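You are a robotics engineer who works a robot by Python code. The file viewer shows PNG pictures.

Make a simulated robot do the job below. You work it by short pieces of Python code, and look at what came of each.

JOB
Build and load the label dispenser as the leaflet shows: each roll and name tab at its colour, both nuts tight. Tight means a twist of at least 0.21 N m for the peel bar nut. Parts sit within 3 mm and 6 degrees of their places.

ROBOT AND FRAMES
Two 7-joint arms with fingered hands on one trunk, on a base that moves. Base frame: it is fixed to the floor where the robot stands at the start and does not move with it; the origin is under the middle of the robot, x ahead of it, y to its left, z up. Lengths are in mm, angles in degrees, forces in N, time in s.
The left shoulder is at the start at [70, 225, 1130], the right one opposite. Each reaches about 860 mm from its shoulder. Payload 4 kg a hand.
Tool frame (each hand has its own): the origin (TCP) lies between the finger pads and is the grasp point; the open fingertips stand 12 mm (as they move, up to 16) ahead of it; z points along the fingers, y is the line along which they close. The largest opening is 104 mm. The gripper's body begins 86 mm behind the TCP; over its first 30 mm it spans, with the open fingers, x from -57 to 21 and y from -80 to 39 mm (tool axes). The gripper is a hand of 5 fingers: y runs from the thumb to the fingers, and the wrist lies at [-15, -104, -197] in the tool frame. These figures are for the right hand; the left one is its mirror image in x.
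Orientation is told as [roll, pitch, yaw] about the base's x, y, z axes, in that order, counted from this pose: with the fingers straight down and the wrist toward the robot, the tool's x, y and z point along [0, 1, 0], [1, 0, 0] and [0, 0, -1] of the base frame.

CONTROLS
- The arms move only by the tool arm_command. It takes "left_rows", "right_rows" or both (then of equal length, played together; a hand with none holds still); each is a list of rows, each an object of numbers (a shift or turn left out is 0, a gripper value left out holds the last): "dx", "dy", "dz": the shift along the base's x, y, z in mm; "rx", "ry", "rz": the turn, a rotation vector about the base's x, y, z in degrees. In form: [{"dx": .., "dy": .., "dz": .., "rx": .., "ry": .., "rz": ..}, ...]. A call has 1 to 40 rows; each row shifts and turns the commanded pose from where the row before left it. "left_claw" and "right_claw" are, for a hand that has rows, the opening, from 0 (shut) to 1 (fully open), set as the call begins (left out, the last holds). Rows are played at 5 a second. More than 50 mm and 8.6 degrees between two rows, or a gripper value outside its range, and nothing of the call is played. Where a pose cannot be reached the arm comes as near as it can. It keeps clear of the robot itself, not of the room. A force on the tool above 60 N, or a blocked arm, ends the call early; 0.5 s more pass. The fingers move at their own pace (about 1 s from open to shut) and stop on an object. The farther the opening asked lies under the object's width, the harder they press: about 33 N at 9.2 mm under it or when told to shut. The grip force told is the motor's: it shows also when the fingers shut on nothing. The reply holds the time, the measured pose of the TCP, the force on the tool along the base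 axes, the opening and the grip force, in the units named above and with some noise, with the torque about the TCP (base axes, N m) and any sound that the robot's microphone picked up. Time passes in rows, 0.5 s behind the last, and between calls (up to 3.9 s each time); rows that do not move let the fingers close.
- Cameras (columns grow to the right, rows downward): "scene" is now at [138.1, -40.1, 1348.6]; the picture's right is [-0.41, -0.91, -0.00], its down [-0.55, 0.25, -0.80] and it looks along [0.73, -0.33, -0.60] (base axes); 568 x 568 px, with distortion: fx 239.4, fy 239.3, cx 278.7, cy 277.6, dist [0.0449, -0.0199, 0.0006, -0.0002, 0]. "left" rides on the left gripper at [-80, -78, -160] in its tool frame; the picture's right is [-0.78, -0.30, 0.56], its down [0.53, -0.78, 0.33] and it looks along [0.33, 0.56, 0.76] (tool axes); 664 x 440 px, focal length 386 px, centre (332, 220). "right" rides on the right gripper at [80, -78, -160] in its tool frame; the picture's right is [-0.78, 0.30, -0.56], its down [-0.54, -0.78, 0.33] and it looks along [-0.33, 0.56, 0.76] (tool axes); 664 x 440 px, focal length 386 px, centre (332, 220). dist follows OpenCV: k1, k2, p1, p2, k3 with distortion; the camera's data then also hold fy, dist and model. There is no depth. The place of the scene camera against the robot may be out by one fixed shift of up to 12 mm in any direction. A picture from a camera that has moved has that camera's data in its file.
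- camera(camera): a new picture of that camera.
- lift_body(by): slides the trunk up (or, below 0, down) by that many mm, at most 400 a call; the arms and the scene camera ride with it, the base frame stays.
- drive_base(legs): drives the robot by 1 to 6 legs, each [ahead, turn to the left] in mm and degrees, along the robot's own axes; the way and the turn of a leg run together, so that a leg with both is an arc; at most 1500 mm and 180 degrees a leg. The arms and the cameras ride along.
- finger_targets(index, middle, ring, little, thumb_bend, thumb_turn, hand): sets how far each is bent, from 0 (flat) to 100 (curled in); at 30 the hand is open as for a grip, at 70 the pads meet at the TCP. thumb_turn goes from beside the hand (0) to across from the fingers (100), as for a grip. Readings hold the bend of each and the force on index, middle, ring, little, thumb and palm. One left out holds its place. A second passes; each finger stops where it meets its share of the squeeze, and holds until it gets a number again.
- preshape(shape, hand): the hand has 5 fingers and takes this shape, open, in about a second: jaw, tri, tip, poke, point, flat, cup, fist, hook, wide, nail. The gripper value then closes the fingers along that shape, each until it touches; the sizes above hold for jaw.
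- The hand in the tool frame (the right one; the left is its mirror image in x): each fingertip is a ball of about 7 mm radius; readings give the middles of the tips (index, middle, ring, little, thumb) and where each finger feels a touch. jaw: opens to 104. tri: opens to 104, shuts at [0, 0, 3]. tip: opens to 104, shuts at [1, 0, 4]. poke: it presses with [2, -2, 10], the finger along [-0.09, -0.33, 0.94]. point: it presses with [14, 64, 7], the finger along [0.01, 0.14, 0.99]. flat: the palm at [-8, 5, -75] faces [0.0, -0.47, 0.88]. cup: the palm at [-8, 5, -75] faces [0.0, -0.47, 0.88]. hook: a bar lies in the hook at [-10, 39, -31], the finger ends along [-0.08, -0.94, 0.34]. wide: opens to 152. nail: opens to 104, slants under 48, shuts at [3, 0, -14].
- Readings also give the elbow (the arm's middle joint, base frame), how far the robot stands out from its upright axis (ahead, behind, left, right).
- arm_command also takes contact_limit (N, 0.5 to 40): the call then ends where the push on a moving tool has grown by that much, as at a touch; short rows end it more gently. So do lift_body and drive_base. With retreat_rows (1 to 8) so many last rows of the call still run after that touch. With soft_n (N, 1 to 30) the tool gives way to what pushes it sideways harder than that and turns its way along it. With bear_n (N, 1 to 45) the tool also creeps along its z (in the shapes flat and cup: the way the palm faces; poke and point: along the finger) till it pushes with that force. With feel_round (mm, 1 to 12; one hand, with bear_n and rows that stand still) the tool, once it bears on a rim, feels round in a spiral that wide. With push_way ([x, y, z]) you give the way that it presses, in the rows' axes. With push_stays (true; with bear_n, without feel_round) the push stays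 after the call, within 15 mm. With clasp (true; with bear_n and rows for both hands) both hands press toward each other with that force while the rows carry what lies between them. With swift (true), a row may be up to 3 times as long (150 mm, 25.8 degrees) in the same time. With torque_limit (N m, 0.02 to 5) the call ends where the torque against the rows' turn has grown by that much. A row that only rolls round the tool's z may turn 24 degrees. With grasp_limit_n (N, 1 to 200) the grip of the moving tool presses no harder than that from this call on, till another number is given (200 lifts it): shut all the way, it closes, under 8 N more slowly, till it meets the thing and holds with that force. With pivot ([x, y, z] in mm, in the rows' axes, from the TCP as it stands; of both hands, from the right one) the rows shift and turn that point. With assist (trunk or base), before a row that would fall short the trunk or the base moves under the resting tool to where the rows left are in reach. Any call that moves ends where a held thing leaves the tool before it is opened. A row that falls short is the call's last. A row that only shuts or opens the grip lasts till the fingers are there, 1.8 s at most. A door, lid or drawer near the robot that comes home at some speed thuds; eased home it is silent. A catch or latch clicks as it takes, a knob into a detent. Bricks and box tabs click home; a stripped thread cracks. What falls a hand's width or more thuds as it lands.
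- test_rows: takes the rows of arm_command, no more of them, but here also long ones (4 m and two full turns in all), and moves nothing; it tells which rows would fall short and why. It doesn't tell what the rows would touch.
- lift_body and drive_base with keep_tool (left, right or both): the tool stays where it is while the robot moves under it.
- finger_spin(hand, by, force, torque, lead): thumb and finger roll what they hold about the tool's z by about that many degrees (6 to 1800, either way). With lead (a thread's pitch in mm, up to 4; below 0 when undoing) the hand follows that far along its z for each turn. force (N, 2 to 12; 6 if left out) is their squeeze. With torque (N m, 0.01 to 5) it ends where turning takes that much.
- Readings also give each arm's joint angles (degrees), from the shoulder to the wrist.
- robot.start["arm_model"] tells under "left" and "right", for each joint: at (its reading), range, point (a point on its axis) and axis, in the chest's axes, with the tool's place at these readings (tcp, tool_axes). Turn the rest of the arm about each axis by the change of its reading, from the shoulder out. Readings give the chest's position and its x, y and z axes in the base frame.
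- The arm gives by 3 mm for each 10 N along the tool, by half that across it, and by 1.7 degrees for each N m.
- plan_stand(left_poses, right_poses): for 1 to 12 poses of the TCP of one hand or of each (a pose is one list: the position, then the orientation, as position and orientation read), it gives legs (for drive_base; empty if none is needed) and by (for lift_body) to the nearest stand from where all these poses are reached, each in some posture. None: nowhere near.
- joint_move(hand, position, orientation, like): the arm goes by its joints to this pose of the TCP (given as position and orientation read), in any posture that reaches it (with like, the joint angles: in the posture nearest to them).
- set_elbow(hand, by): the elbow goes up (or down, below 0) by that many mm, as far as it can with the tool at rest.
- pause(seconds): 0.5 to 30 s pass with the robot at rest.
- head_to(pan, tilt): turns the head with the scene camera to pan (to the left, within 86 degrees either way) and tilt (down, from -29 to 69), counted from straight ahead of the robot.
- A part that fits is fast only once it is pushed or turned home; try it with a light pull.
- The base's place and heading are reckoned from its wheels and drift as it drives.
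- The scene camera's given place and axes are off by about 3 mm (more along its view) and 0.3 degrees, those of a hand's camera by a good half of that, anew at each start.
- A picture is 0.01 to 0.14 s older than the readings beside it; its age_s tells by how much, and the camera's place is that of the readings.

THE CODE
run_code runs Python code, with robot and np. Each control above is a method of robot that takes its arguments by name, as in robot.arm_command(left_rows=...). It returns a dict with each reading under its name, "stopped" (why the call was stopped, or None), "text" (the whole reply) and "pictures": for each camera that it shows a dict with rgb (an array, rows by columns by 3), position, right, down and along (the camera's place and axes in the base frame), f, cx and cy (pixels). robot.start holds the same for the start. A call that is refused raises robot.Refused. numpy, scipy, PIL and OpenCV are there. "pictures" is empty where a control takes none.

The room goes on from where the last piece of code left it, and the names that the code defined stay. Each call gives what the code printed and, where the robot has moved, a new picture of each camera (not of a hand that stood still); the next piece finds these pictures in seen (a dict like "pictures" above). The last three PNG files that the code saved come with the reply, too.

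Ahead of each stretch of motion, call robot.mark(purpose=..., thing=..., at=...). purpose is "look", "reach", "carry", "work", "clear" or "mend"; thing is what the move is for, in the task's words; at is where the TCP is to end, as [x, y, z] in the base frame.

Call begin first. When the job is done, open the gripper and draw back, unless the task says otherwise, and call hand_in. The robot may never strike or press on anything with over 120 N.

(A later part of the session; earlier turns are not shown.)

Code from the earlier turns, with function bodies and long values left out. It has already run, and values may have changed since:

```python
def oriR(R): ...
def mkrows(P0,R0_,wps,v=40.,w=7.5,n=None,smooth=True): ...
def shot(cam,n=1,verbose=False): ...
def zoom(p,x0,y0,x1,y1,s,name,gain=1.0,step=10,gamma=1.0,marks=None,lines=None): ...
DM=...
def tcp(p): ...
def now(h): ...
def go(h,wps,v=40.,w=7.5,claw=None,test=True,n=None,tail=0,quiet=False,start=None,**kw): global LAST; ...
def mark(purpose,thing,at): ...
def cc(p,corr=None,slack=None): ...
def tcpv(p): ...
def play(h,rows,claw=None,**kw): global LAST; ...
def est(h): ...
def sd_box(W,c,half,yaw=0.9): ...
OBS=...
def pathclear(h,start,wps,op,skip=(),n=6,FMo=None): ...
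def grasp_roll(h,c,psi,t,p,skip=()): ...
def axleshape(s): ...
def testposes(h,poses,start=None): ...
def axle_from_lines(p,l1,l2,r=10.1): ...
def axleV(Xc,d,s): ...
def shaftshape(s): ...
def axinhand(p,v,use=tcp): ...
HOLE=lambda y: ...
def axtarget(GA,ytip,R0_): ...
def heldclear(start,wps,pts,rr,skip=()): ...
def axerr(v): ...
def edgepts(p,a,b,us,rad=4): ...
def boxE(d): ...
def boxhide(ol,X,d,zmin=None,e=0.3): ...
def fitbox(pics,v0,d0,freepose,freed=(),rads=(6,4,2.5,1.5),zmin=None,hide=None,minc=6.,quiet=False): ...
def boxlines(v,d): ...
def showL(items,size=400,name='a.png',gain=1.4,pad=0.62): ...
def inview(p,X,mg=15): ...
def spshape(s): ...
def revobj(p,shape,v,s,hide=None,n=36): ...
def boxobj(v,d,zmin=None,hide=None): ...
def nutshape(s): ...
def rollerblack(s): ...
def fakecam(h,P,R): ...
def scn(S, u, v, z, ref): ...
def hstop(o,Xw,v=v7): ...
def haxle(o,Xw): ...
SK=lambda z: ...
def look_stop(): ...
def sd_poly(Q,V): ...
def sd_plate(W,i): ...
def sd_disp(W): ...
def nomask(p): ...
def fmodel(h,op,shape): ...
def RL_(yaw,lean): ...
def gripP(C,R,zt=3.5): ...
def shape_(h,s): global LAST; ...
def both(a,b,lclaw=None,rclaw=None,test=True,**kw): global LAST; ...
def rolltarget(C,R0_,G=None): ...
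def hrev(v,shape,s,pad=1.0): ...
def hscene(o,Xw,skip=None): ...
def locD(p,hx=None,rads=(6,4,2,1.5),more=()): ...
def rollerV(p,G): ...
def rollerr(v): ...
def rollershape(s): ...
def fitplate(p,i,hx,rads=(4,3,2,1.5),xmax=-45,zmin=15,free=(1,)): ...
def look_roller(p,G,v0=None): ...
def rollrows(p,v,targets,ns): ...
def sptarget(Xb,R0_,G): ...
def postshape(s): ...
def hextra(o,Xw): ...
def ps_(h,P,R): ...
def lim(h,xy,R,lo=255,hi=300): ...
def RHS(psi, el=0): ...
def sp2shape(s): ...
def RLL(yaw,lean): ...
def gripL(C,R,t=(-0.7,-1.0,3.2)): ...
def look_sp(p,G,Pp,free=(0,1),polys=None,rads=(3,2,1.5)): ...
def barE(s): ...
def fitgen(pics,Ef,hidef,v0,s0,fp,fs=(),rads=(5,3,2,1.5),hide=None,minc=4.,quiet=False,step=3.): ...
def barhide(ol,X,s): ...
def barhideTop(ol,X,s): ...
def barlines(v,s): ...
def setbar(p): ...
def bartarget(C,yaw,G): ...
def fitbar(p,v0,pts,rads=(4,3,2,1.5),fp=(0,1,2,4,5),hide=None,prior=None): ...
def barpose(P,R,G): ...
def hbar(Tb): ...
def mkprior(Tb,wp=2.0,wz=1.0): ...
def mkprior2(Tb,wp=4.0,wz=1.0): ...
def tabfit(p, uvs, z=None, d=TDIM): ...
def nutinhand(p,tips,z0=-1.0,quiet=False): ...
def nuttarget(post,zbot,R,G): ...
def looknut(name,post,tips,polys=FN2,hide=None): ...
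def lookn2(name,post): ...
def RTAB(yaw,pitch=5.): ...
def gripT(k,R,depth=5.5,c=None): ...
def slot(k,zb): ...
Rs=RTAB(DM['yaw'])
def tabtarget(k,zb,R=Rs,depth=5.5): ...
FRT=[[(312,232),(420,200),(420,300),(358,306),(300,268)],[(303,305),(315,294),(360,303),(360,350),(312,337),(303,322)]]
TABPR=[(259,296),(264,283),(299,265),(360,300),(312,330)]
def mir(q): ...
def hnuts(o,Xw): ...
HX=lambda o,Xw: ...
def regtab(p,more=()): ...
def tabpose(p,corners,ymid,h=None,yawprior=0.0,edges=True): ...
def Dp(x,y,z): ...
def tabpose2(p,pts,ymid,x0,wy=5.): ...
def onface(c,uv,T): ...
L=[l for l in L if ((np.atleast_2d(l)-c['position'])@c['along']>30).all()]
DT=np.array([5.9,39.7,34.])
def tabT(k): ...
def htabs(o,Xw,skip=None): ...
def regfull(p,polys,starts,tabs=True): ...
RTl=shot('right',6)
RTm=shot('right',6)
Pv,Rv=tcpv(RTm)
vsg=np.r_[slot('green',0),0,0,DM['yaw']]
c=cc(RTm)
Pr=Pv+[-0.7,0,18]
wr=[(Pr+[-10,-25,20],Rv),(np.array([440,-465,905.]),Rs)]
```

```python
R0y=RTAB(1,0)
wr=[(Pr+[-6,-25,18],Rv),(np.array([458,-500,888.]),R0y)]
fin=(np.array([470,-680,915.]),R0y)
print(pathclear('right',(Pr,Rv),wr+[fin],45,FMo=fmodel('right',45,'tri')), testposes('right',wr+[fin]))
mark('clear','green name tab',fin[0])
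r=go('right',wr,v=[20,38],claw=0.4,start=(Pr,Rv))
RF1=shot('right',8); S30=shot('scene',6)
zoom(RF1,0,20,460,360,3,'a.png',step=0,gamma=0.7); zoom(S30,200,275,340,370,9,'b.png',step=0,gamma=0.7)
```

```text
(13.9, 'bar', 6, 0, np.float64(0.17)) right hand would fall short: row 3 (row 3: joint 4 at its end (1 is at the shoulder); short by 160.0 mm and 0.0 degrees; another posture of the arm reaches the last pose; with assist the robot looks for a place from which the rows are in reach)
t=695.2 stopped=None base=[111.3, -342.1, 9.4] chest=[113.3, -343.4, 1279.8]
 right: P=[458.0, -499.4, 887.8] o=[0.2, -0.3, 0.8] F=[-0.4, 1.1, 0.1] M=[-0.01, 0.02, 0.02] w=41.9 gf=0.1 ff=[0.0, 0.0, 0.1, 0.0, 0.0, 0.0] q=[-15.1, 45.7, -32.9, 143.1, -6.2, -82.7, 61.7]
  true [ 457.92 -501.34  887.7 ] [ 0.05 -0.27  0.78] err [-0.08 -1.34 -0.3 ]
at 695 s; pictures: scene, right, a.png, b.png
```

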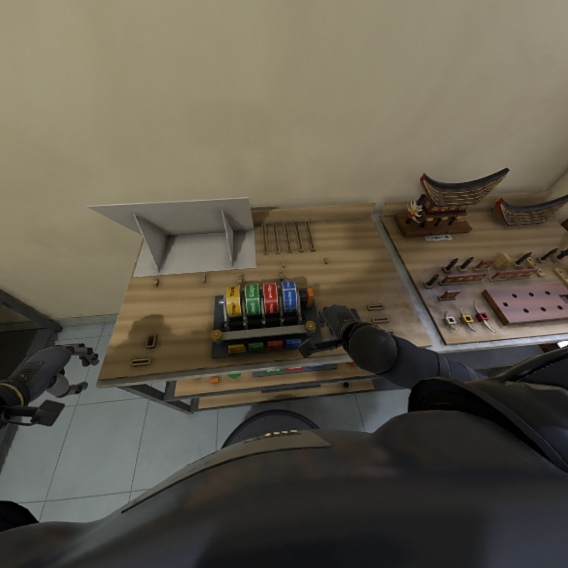

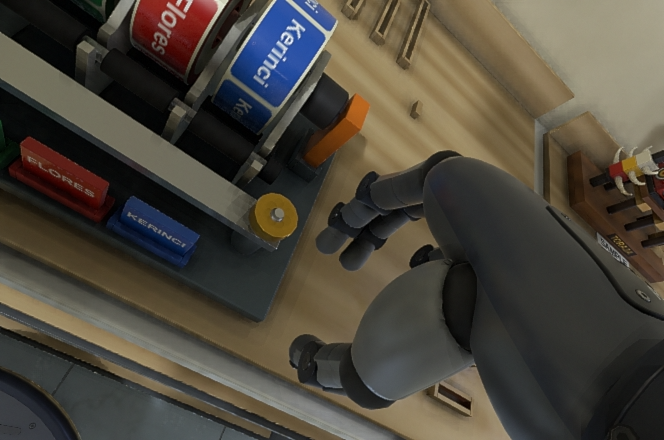

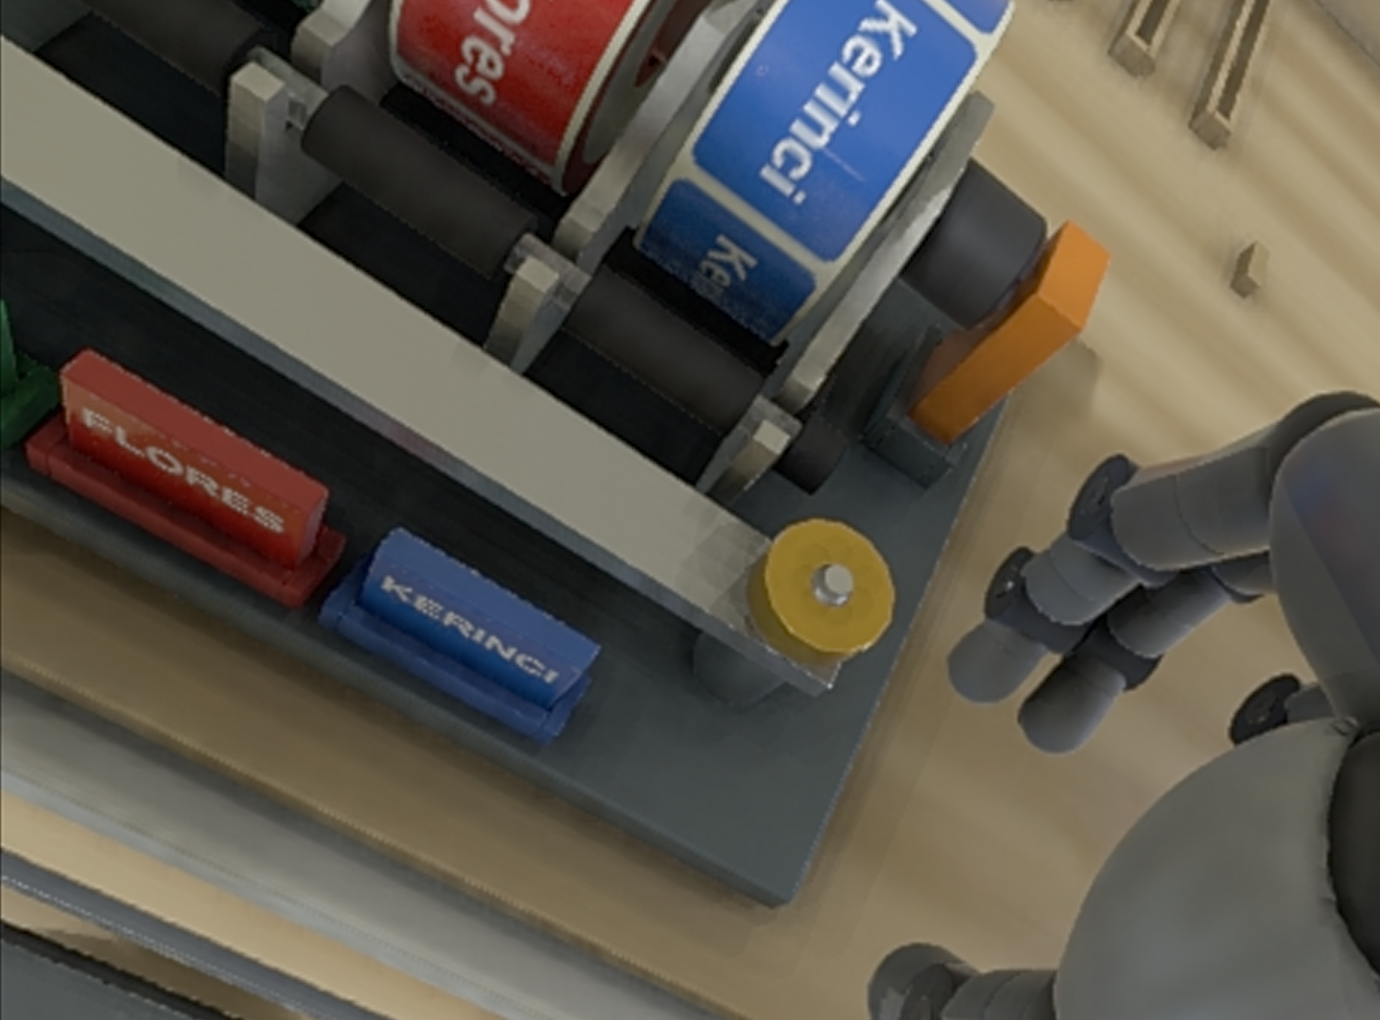

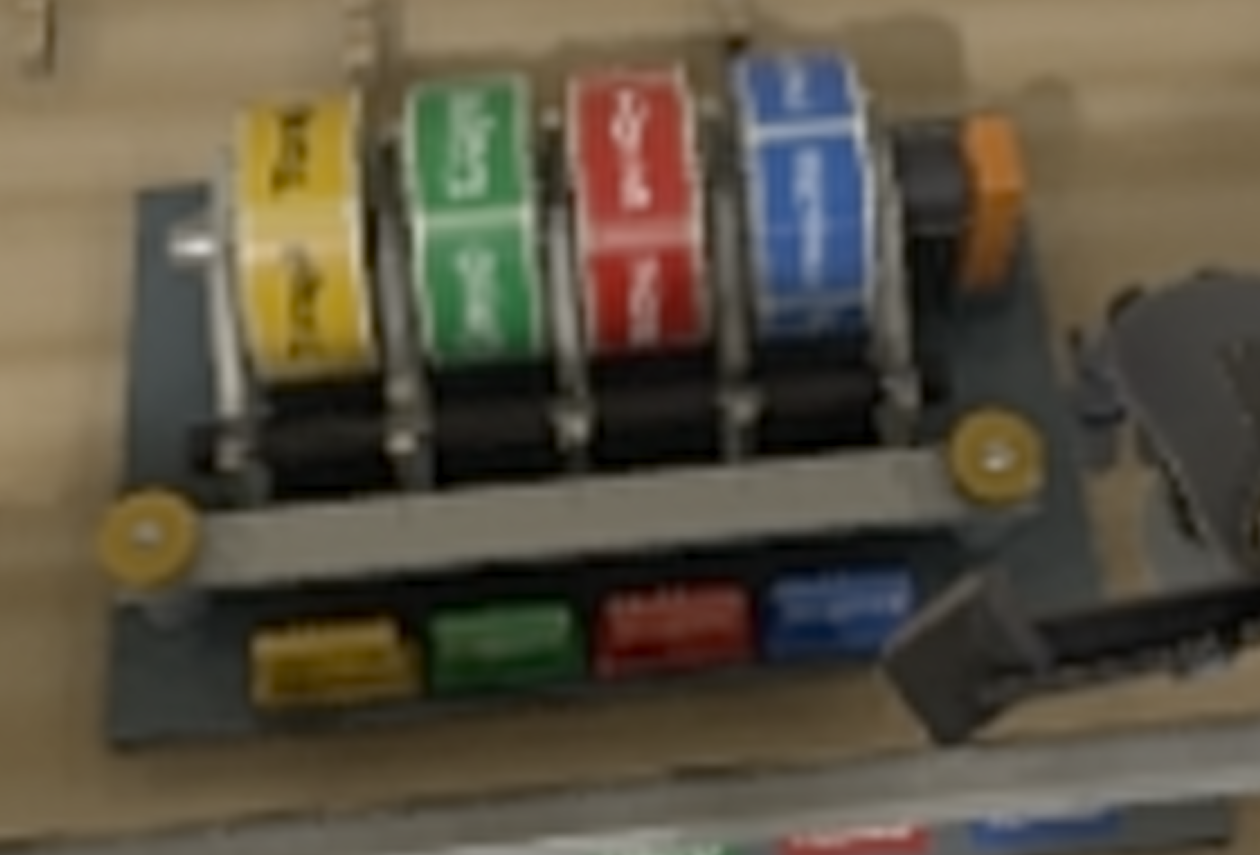

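```python
import inspect
print(est('right')); print(est('left'))
```

```text
(array([ 457.96, -500.37,  887.75]), array([[-0.01,  1.  ,  0.  ],
       [ 1.  ,  0.01,  0.  ],
       [ 0.  ,  0.01, -1.  ]]))
(array([401.74,  40.49, 926.48]), array([[-0.02,  1.  ,  0.09],
       [ 1.  ,  0.02,  0.  ],
       [ 0.  ,  0.09, -1.  ]]))
at 695 s; pictures: none, as the robot has not moved
```

```python
P,R=est('right')
for tgt in [(440,-540,930),(420,-560,930),(400,-540,940),(430,-600,920),(380,-520,930),(450,-560,940),(470,-600,930),(500,-620,920),(400,-600,910)]:
    print(tgt,testposes('right',[(P+np.array([0,0,15]),R),(np.array(tgt,float),R)]))
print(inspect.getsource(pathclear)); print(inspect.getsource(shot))
print(DT if 'DT' in globals() else None)
S31=shot('scene','S31')
```

```text
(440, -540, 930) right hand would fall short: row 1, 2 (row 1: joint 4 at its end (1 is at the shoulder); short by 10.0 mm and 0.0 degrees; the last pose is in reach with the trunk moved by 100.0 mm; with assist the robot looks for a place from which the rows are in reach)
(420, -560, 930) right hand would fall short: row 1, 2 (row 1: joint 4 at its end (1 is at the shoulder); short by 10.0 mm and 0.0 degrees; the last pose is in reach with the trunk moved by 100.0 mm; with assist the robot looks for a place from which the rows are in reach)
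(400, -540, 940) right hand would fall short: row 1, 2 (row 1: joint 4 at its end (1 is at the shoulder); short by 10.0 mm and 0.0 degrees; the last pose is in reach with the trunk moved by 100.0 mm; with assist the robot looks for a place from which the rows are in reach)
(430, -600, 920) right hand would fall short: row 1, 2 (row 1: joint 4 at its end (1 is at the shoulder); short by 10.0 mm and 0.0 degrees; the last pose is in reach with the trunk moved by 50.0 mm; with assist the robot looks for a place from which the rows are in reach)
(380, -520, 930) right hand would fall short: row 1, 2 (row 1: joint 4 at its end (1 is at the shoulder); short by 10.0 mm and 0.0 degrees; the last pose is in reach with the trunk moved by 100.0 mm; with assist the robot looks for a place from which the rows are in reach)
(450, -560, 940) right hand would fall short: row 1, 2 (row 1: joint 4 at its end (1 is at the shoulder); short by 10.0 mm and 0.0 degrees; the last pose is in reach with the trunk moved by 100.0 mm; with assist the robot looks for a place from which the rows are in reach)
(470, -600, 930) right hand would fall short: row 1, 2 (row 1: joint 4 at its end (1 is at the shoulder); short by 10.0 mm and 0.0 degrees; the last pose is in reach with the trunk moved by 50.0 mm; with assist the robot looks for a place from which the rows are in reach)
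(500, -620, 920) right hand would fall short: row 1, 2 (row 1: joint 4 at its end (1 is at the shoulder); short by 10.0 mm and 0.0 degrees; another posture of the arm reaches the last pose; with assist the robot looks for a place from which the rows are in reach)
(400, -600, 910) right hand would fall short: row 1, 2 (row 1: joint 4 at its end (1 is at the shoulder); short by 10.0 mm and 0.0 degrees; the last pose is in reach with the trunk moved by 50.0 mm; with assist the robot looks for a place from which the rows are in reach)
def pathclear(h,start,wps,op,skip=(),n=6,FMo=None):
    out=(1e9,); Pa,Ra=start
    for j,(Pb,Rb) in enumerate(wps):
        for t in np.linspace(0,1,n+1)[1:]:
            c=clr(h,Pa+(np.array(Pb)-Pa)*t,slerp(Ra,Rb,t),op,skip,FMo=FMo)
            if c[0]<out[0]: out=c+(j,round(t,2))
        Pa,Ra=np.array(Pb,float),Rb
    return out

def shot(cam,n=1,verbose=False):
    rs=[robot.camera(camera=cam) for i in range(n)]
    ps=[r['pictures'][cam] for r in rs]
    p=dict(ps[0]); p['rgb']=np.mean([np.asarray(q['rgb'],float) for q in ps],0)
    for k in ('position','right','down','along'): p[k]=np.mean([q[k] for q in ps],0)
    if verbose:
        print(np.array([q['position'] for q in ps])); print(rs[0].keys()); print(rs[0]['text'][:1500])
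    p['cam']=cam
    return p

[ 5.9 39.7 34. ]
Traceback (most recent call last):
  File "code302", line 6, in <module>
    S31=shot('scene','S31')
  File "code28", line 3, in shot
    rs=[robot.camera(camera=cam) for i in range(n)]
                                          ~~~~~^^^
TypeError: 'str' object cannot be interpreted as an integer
at 695 s; pictures: scene
```

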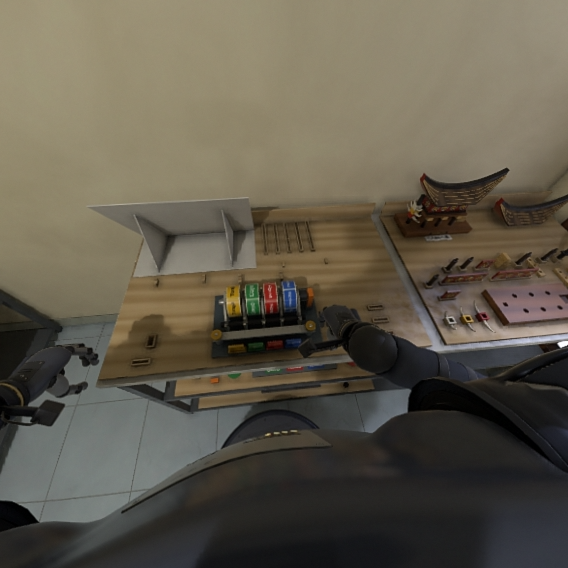

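```python
P,R=est('right')
for tgt in [(480,-580,890),(490,-600,890),(500,-600,900),(520,-600,905),(510,-620,895),(530,-620,910),(540,-600,920),(470,-600,885)]:
    for Rn in (R,):
        w=[(np.array(tgt,float),Rn)]
        rows=mkrows(P,R,w,30.)
        print(tgt,robot.test_rows(right_rows=rows)['text'][:110], pathclear('right',(P,R),w,104,FMo=fmodel('right',104,'tri')))
S31=shot('scene',3)
```

```text
(480, -580, 890) every row is in reach
right fingertips at the last pose, as now bent (base frame): [[509.0, -572.0, 886.0], [5 (31.9, 'nutR', 0, 0, np.float64(0.17))
(490, -600, 890) every row is in reach
right fingertips at the last pose, as now bent (base frame): [[519.0, -592.0, 886.0], [5 (34.8, 'nutR', 0, 0, np.float64(0.17))
(500, -600, 900) every row is in reach
right fingertips at the last pose, as now bent (base frame): [[529.0, -592.0, 896.0], [5 (36.5, 'nutR', 0, 0, np.float64(0.17))
(520, -600, 905) every row is in reach
right fingertips at the last pose, as now bent (base frame): [[549.0, -592.0, 901.0], [5 (38.6, 'nutR', 0, 0, np.float64(0.17))
(510, -620, 895) every row is in reach
right fingertips at the last pose, as now bent (base frame): [[539.0, -612.0, 891.0], [5 (38.9, 'nutR', 0, 0, np.float64(0.17))
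(530, -620, 910) every row is in reach
right fingertips at the last pose, as now bent (base frame): [[559.0, -612.0, 906.0], [5 (42.0, 'nutR', 0, 0, np.float64(0.17))
(540, -600, 920) every row is in reach
right fingertips at the last pose, as now bent (base frame): [[569.0, -592.0, 916.0], [5 (41.8, 'nutR', 0, 0, np.float64(0.17))
(470, -600, 885) every row is in reach
right fingertips at the last pose, as now bent (base frame): [[499.0, -592.0, 881.0], [4 (32.9, 'nutR', 0, 0, np.float64(0.17))
at 695 s; pictures: scene
```

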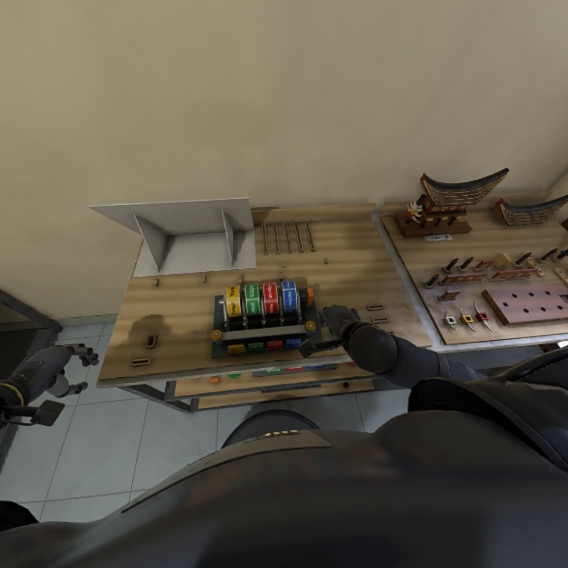

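```python
P,R=now('right')
tgt=np.array([520.,-615,905])
mark('clear','green name tab',tgt)
b=mkrows(P,R,[(tgt,R)],25.)
a=[{'dx':0.0}]*len(b)
r=both(a,b,lclaw=1,rclaw=1)
print(r['stopped'])
S32=shot('scene',4)
zoom(S32,195,265,345,375,6,'final_scene.png',step=0,gain=1.3)
```

```text
t=696.7 stopped=None base=[111.3, -342.1, 9.4] chest=[113.8, -343.4, 1279.7]
 left: P=[401.7, 40.8, 925.4] o=[0.0, -4.9, 0.8] F=[-0.5, 0.0, -0.2] M=[0.03, 0.06, 0.0] w=102.3 gf=0.1 ff=[0.0, 0.0, 0.0, 0.0, 0.0, 0.1] q=[61.2, 96.9, -106.5, 137.5, 5.7, -35.6, 77.6]
 right: P=[520.2, -613.6, 905.0] o=[0.1, -0.3, 0.8] F=[0.6, 0.4, -0.5] M=[0.01, 0.0, 0.03] w=96.6 gf=0.1 ff=[0.1, 0.0, 0.1, 0.0, 0.1, 0.0] q=[-28.1, 72.4, -8.2, 136.2, 16.3, -59.7, 68.8]
None
at 697 s; pictures: scene, right, left, final_scene.png
```

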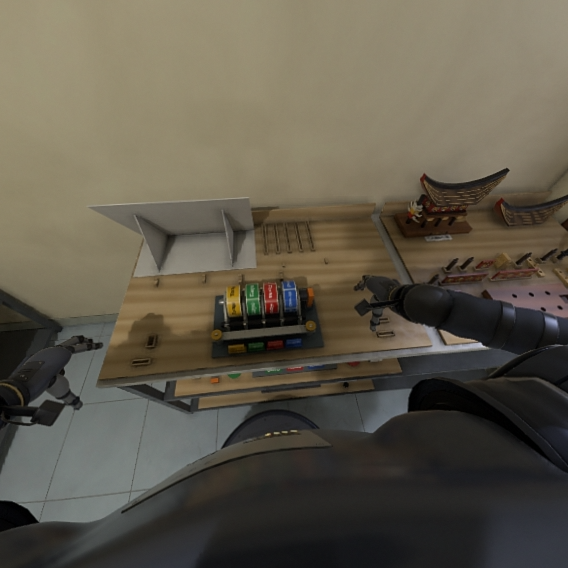

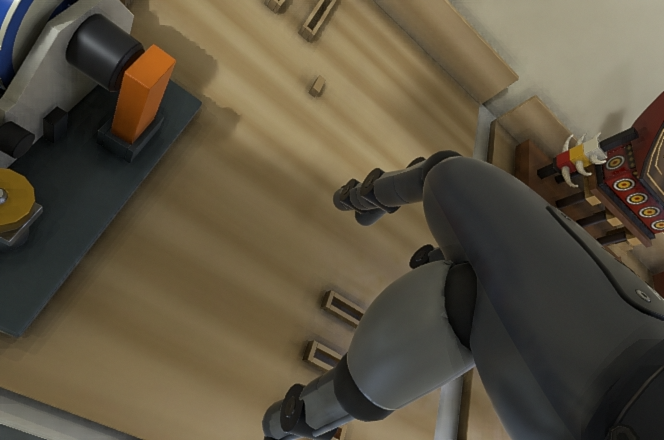

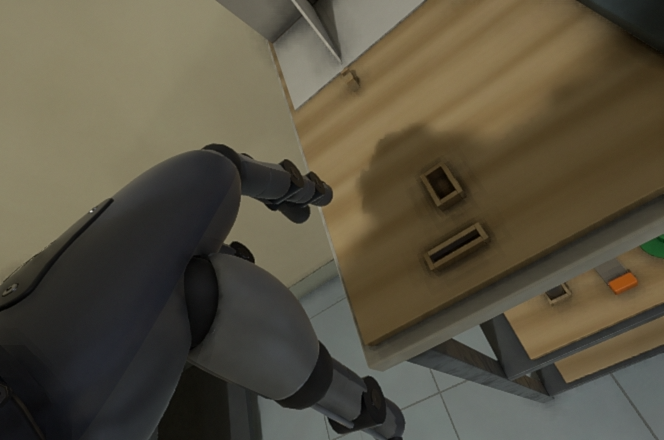

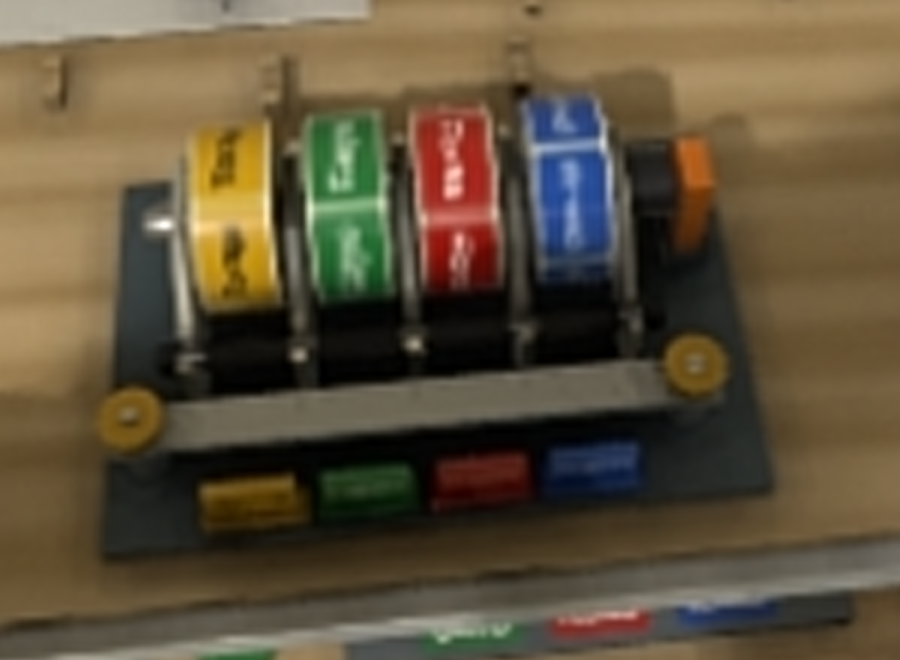

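Request:
hand_in()

```text
Handed in.
```

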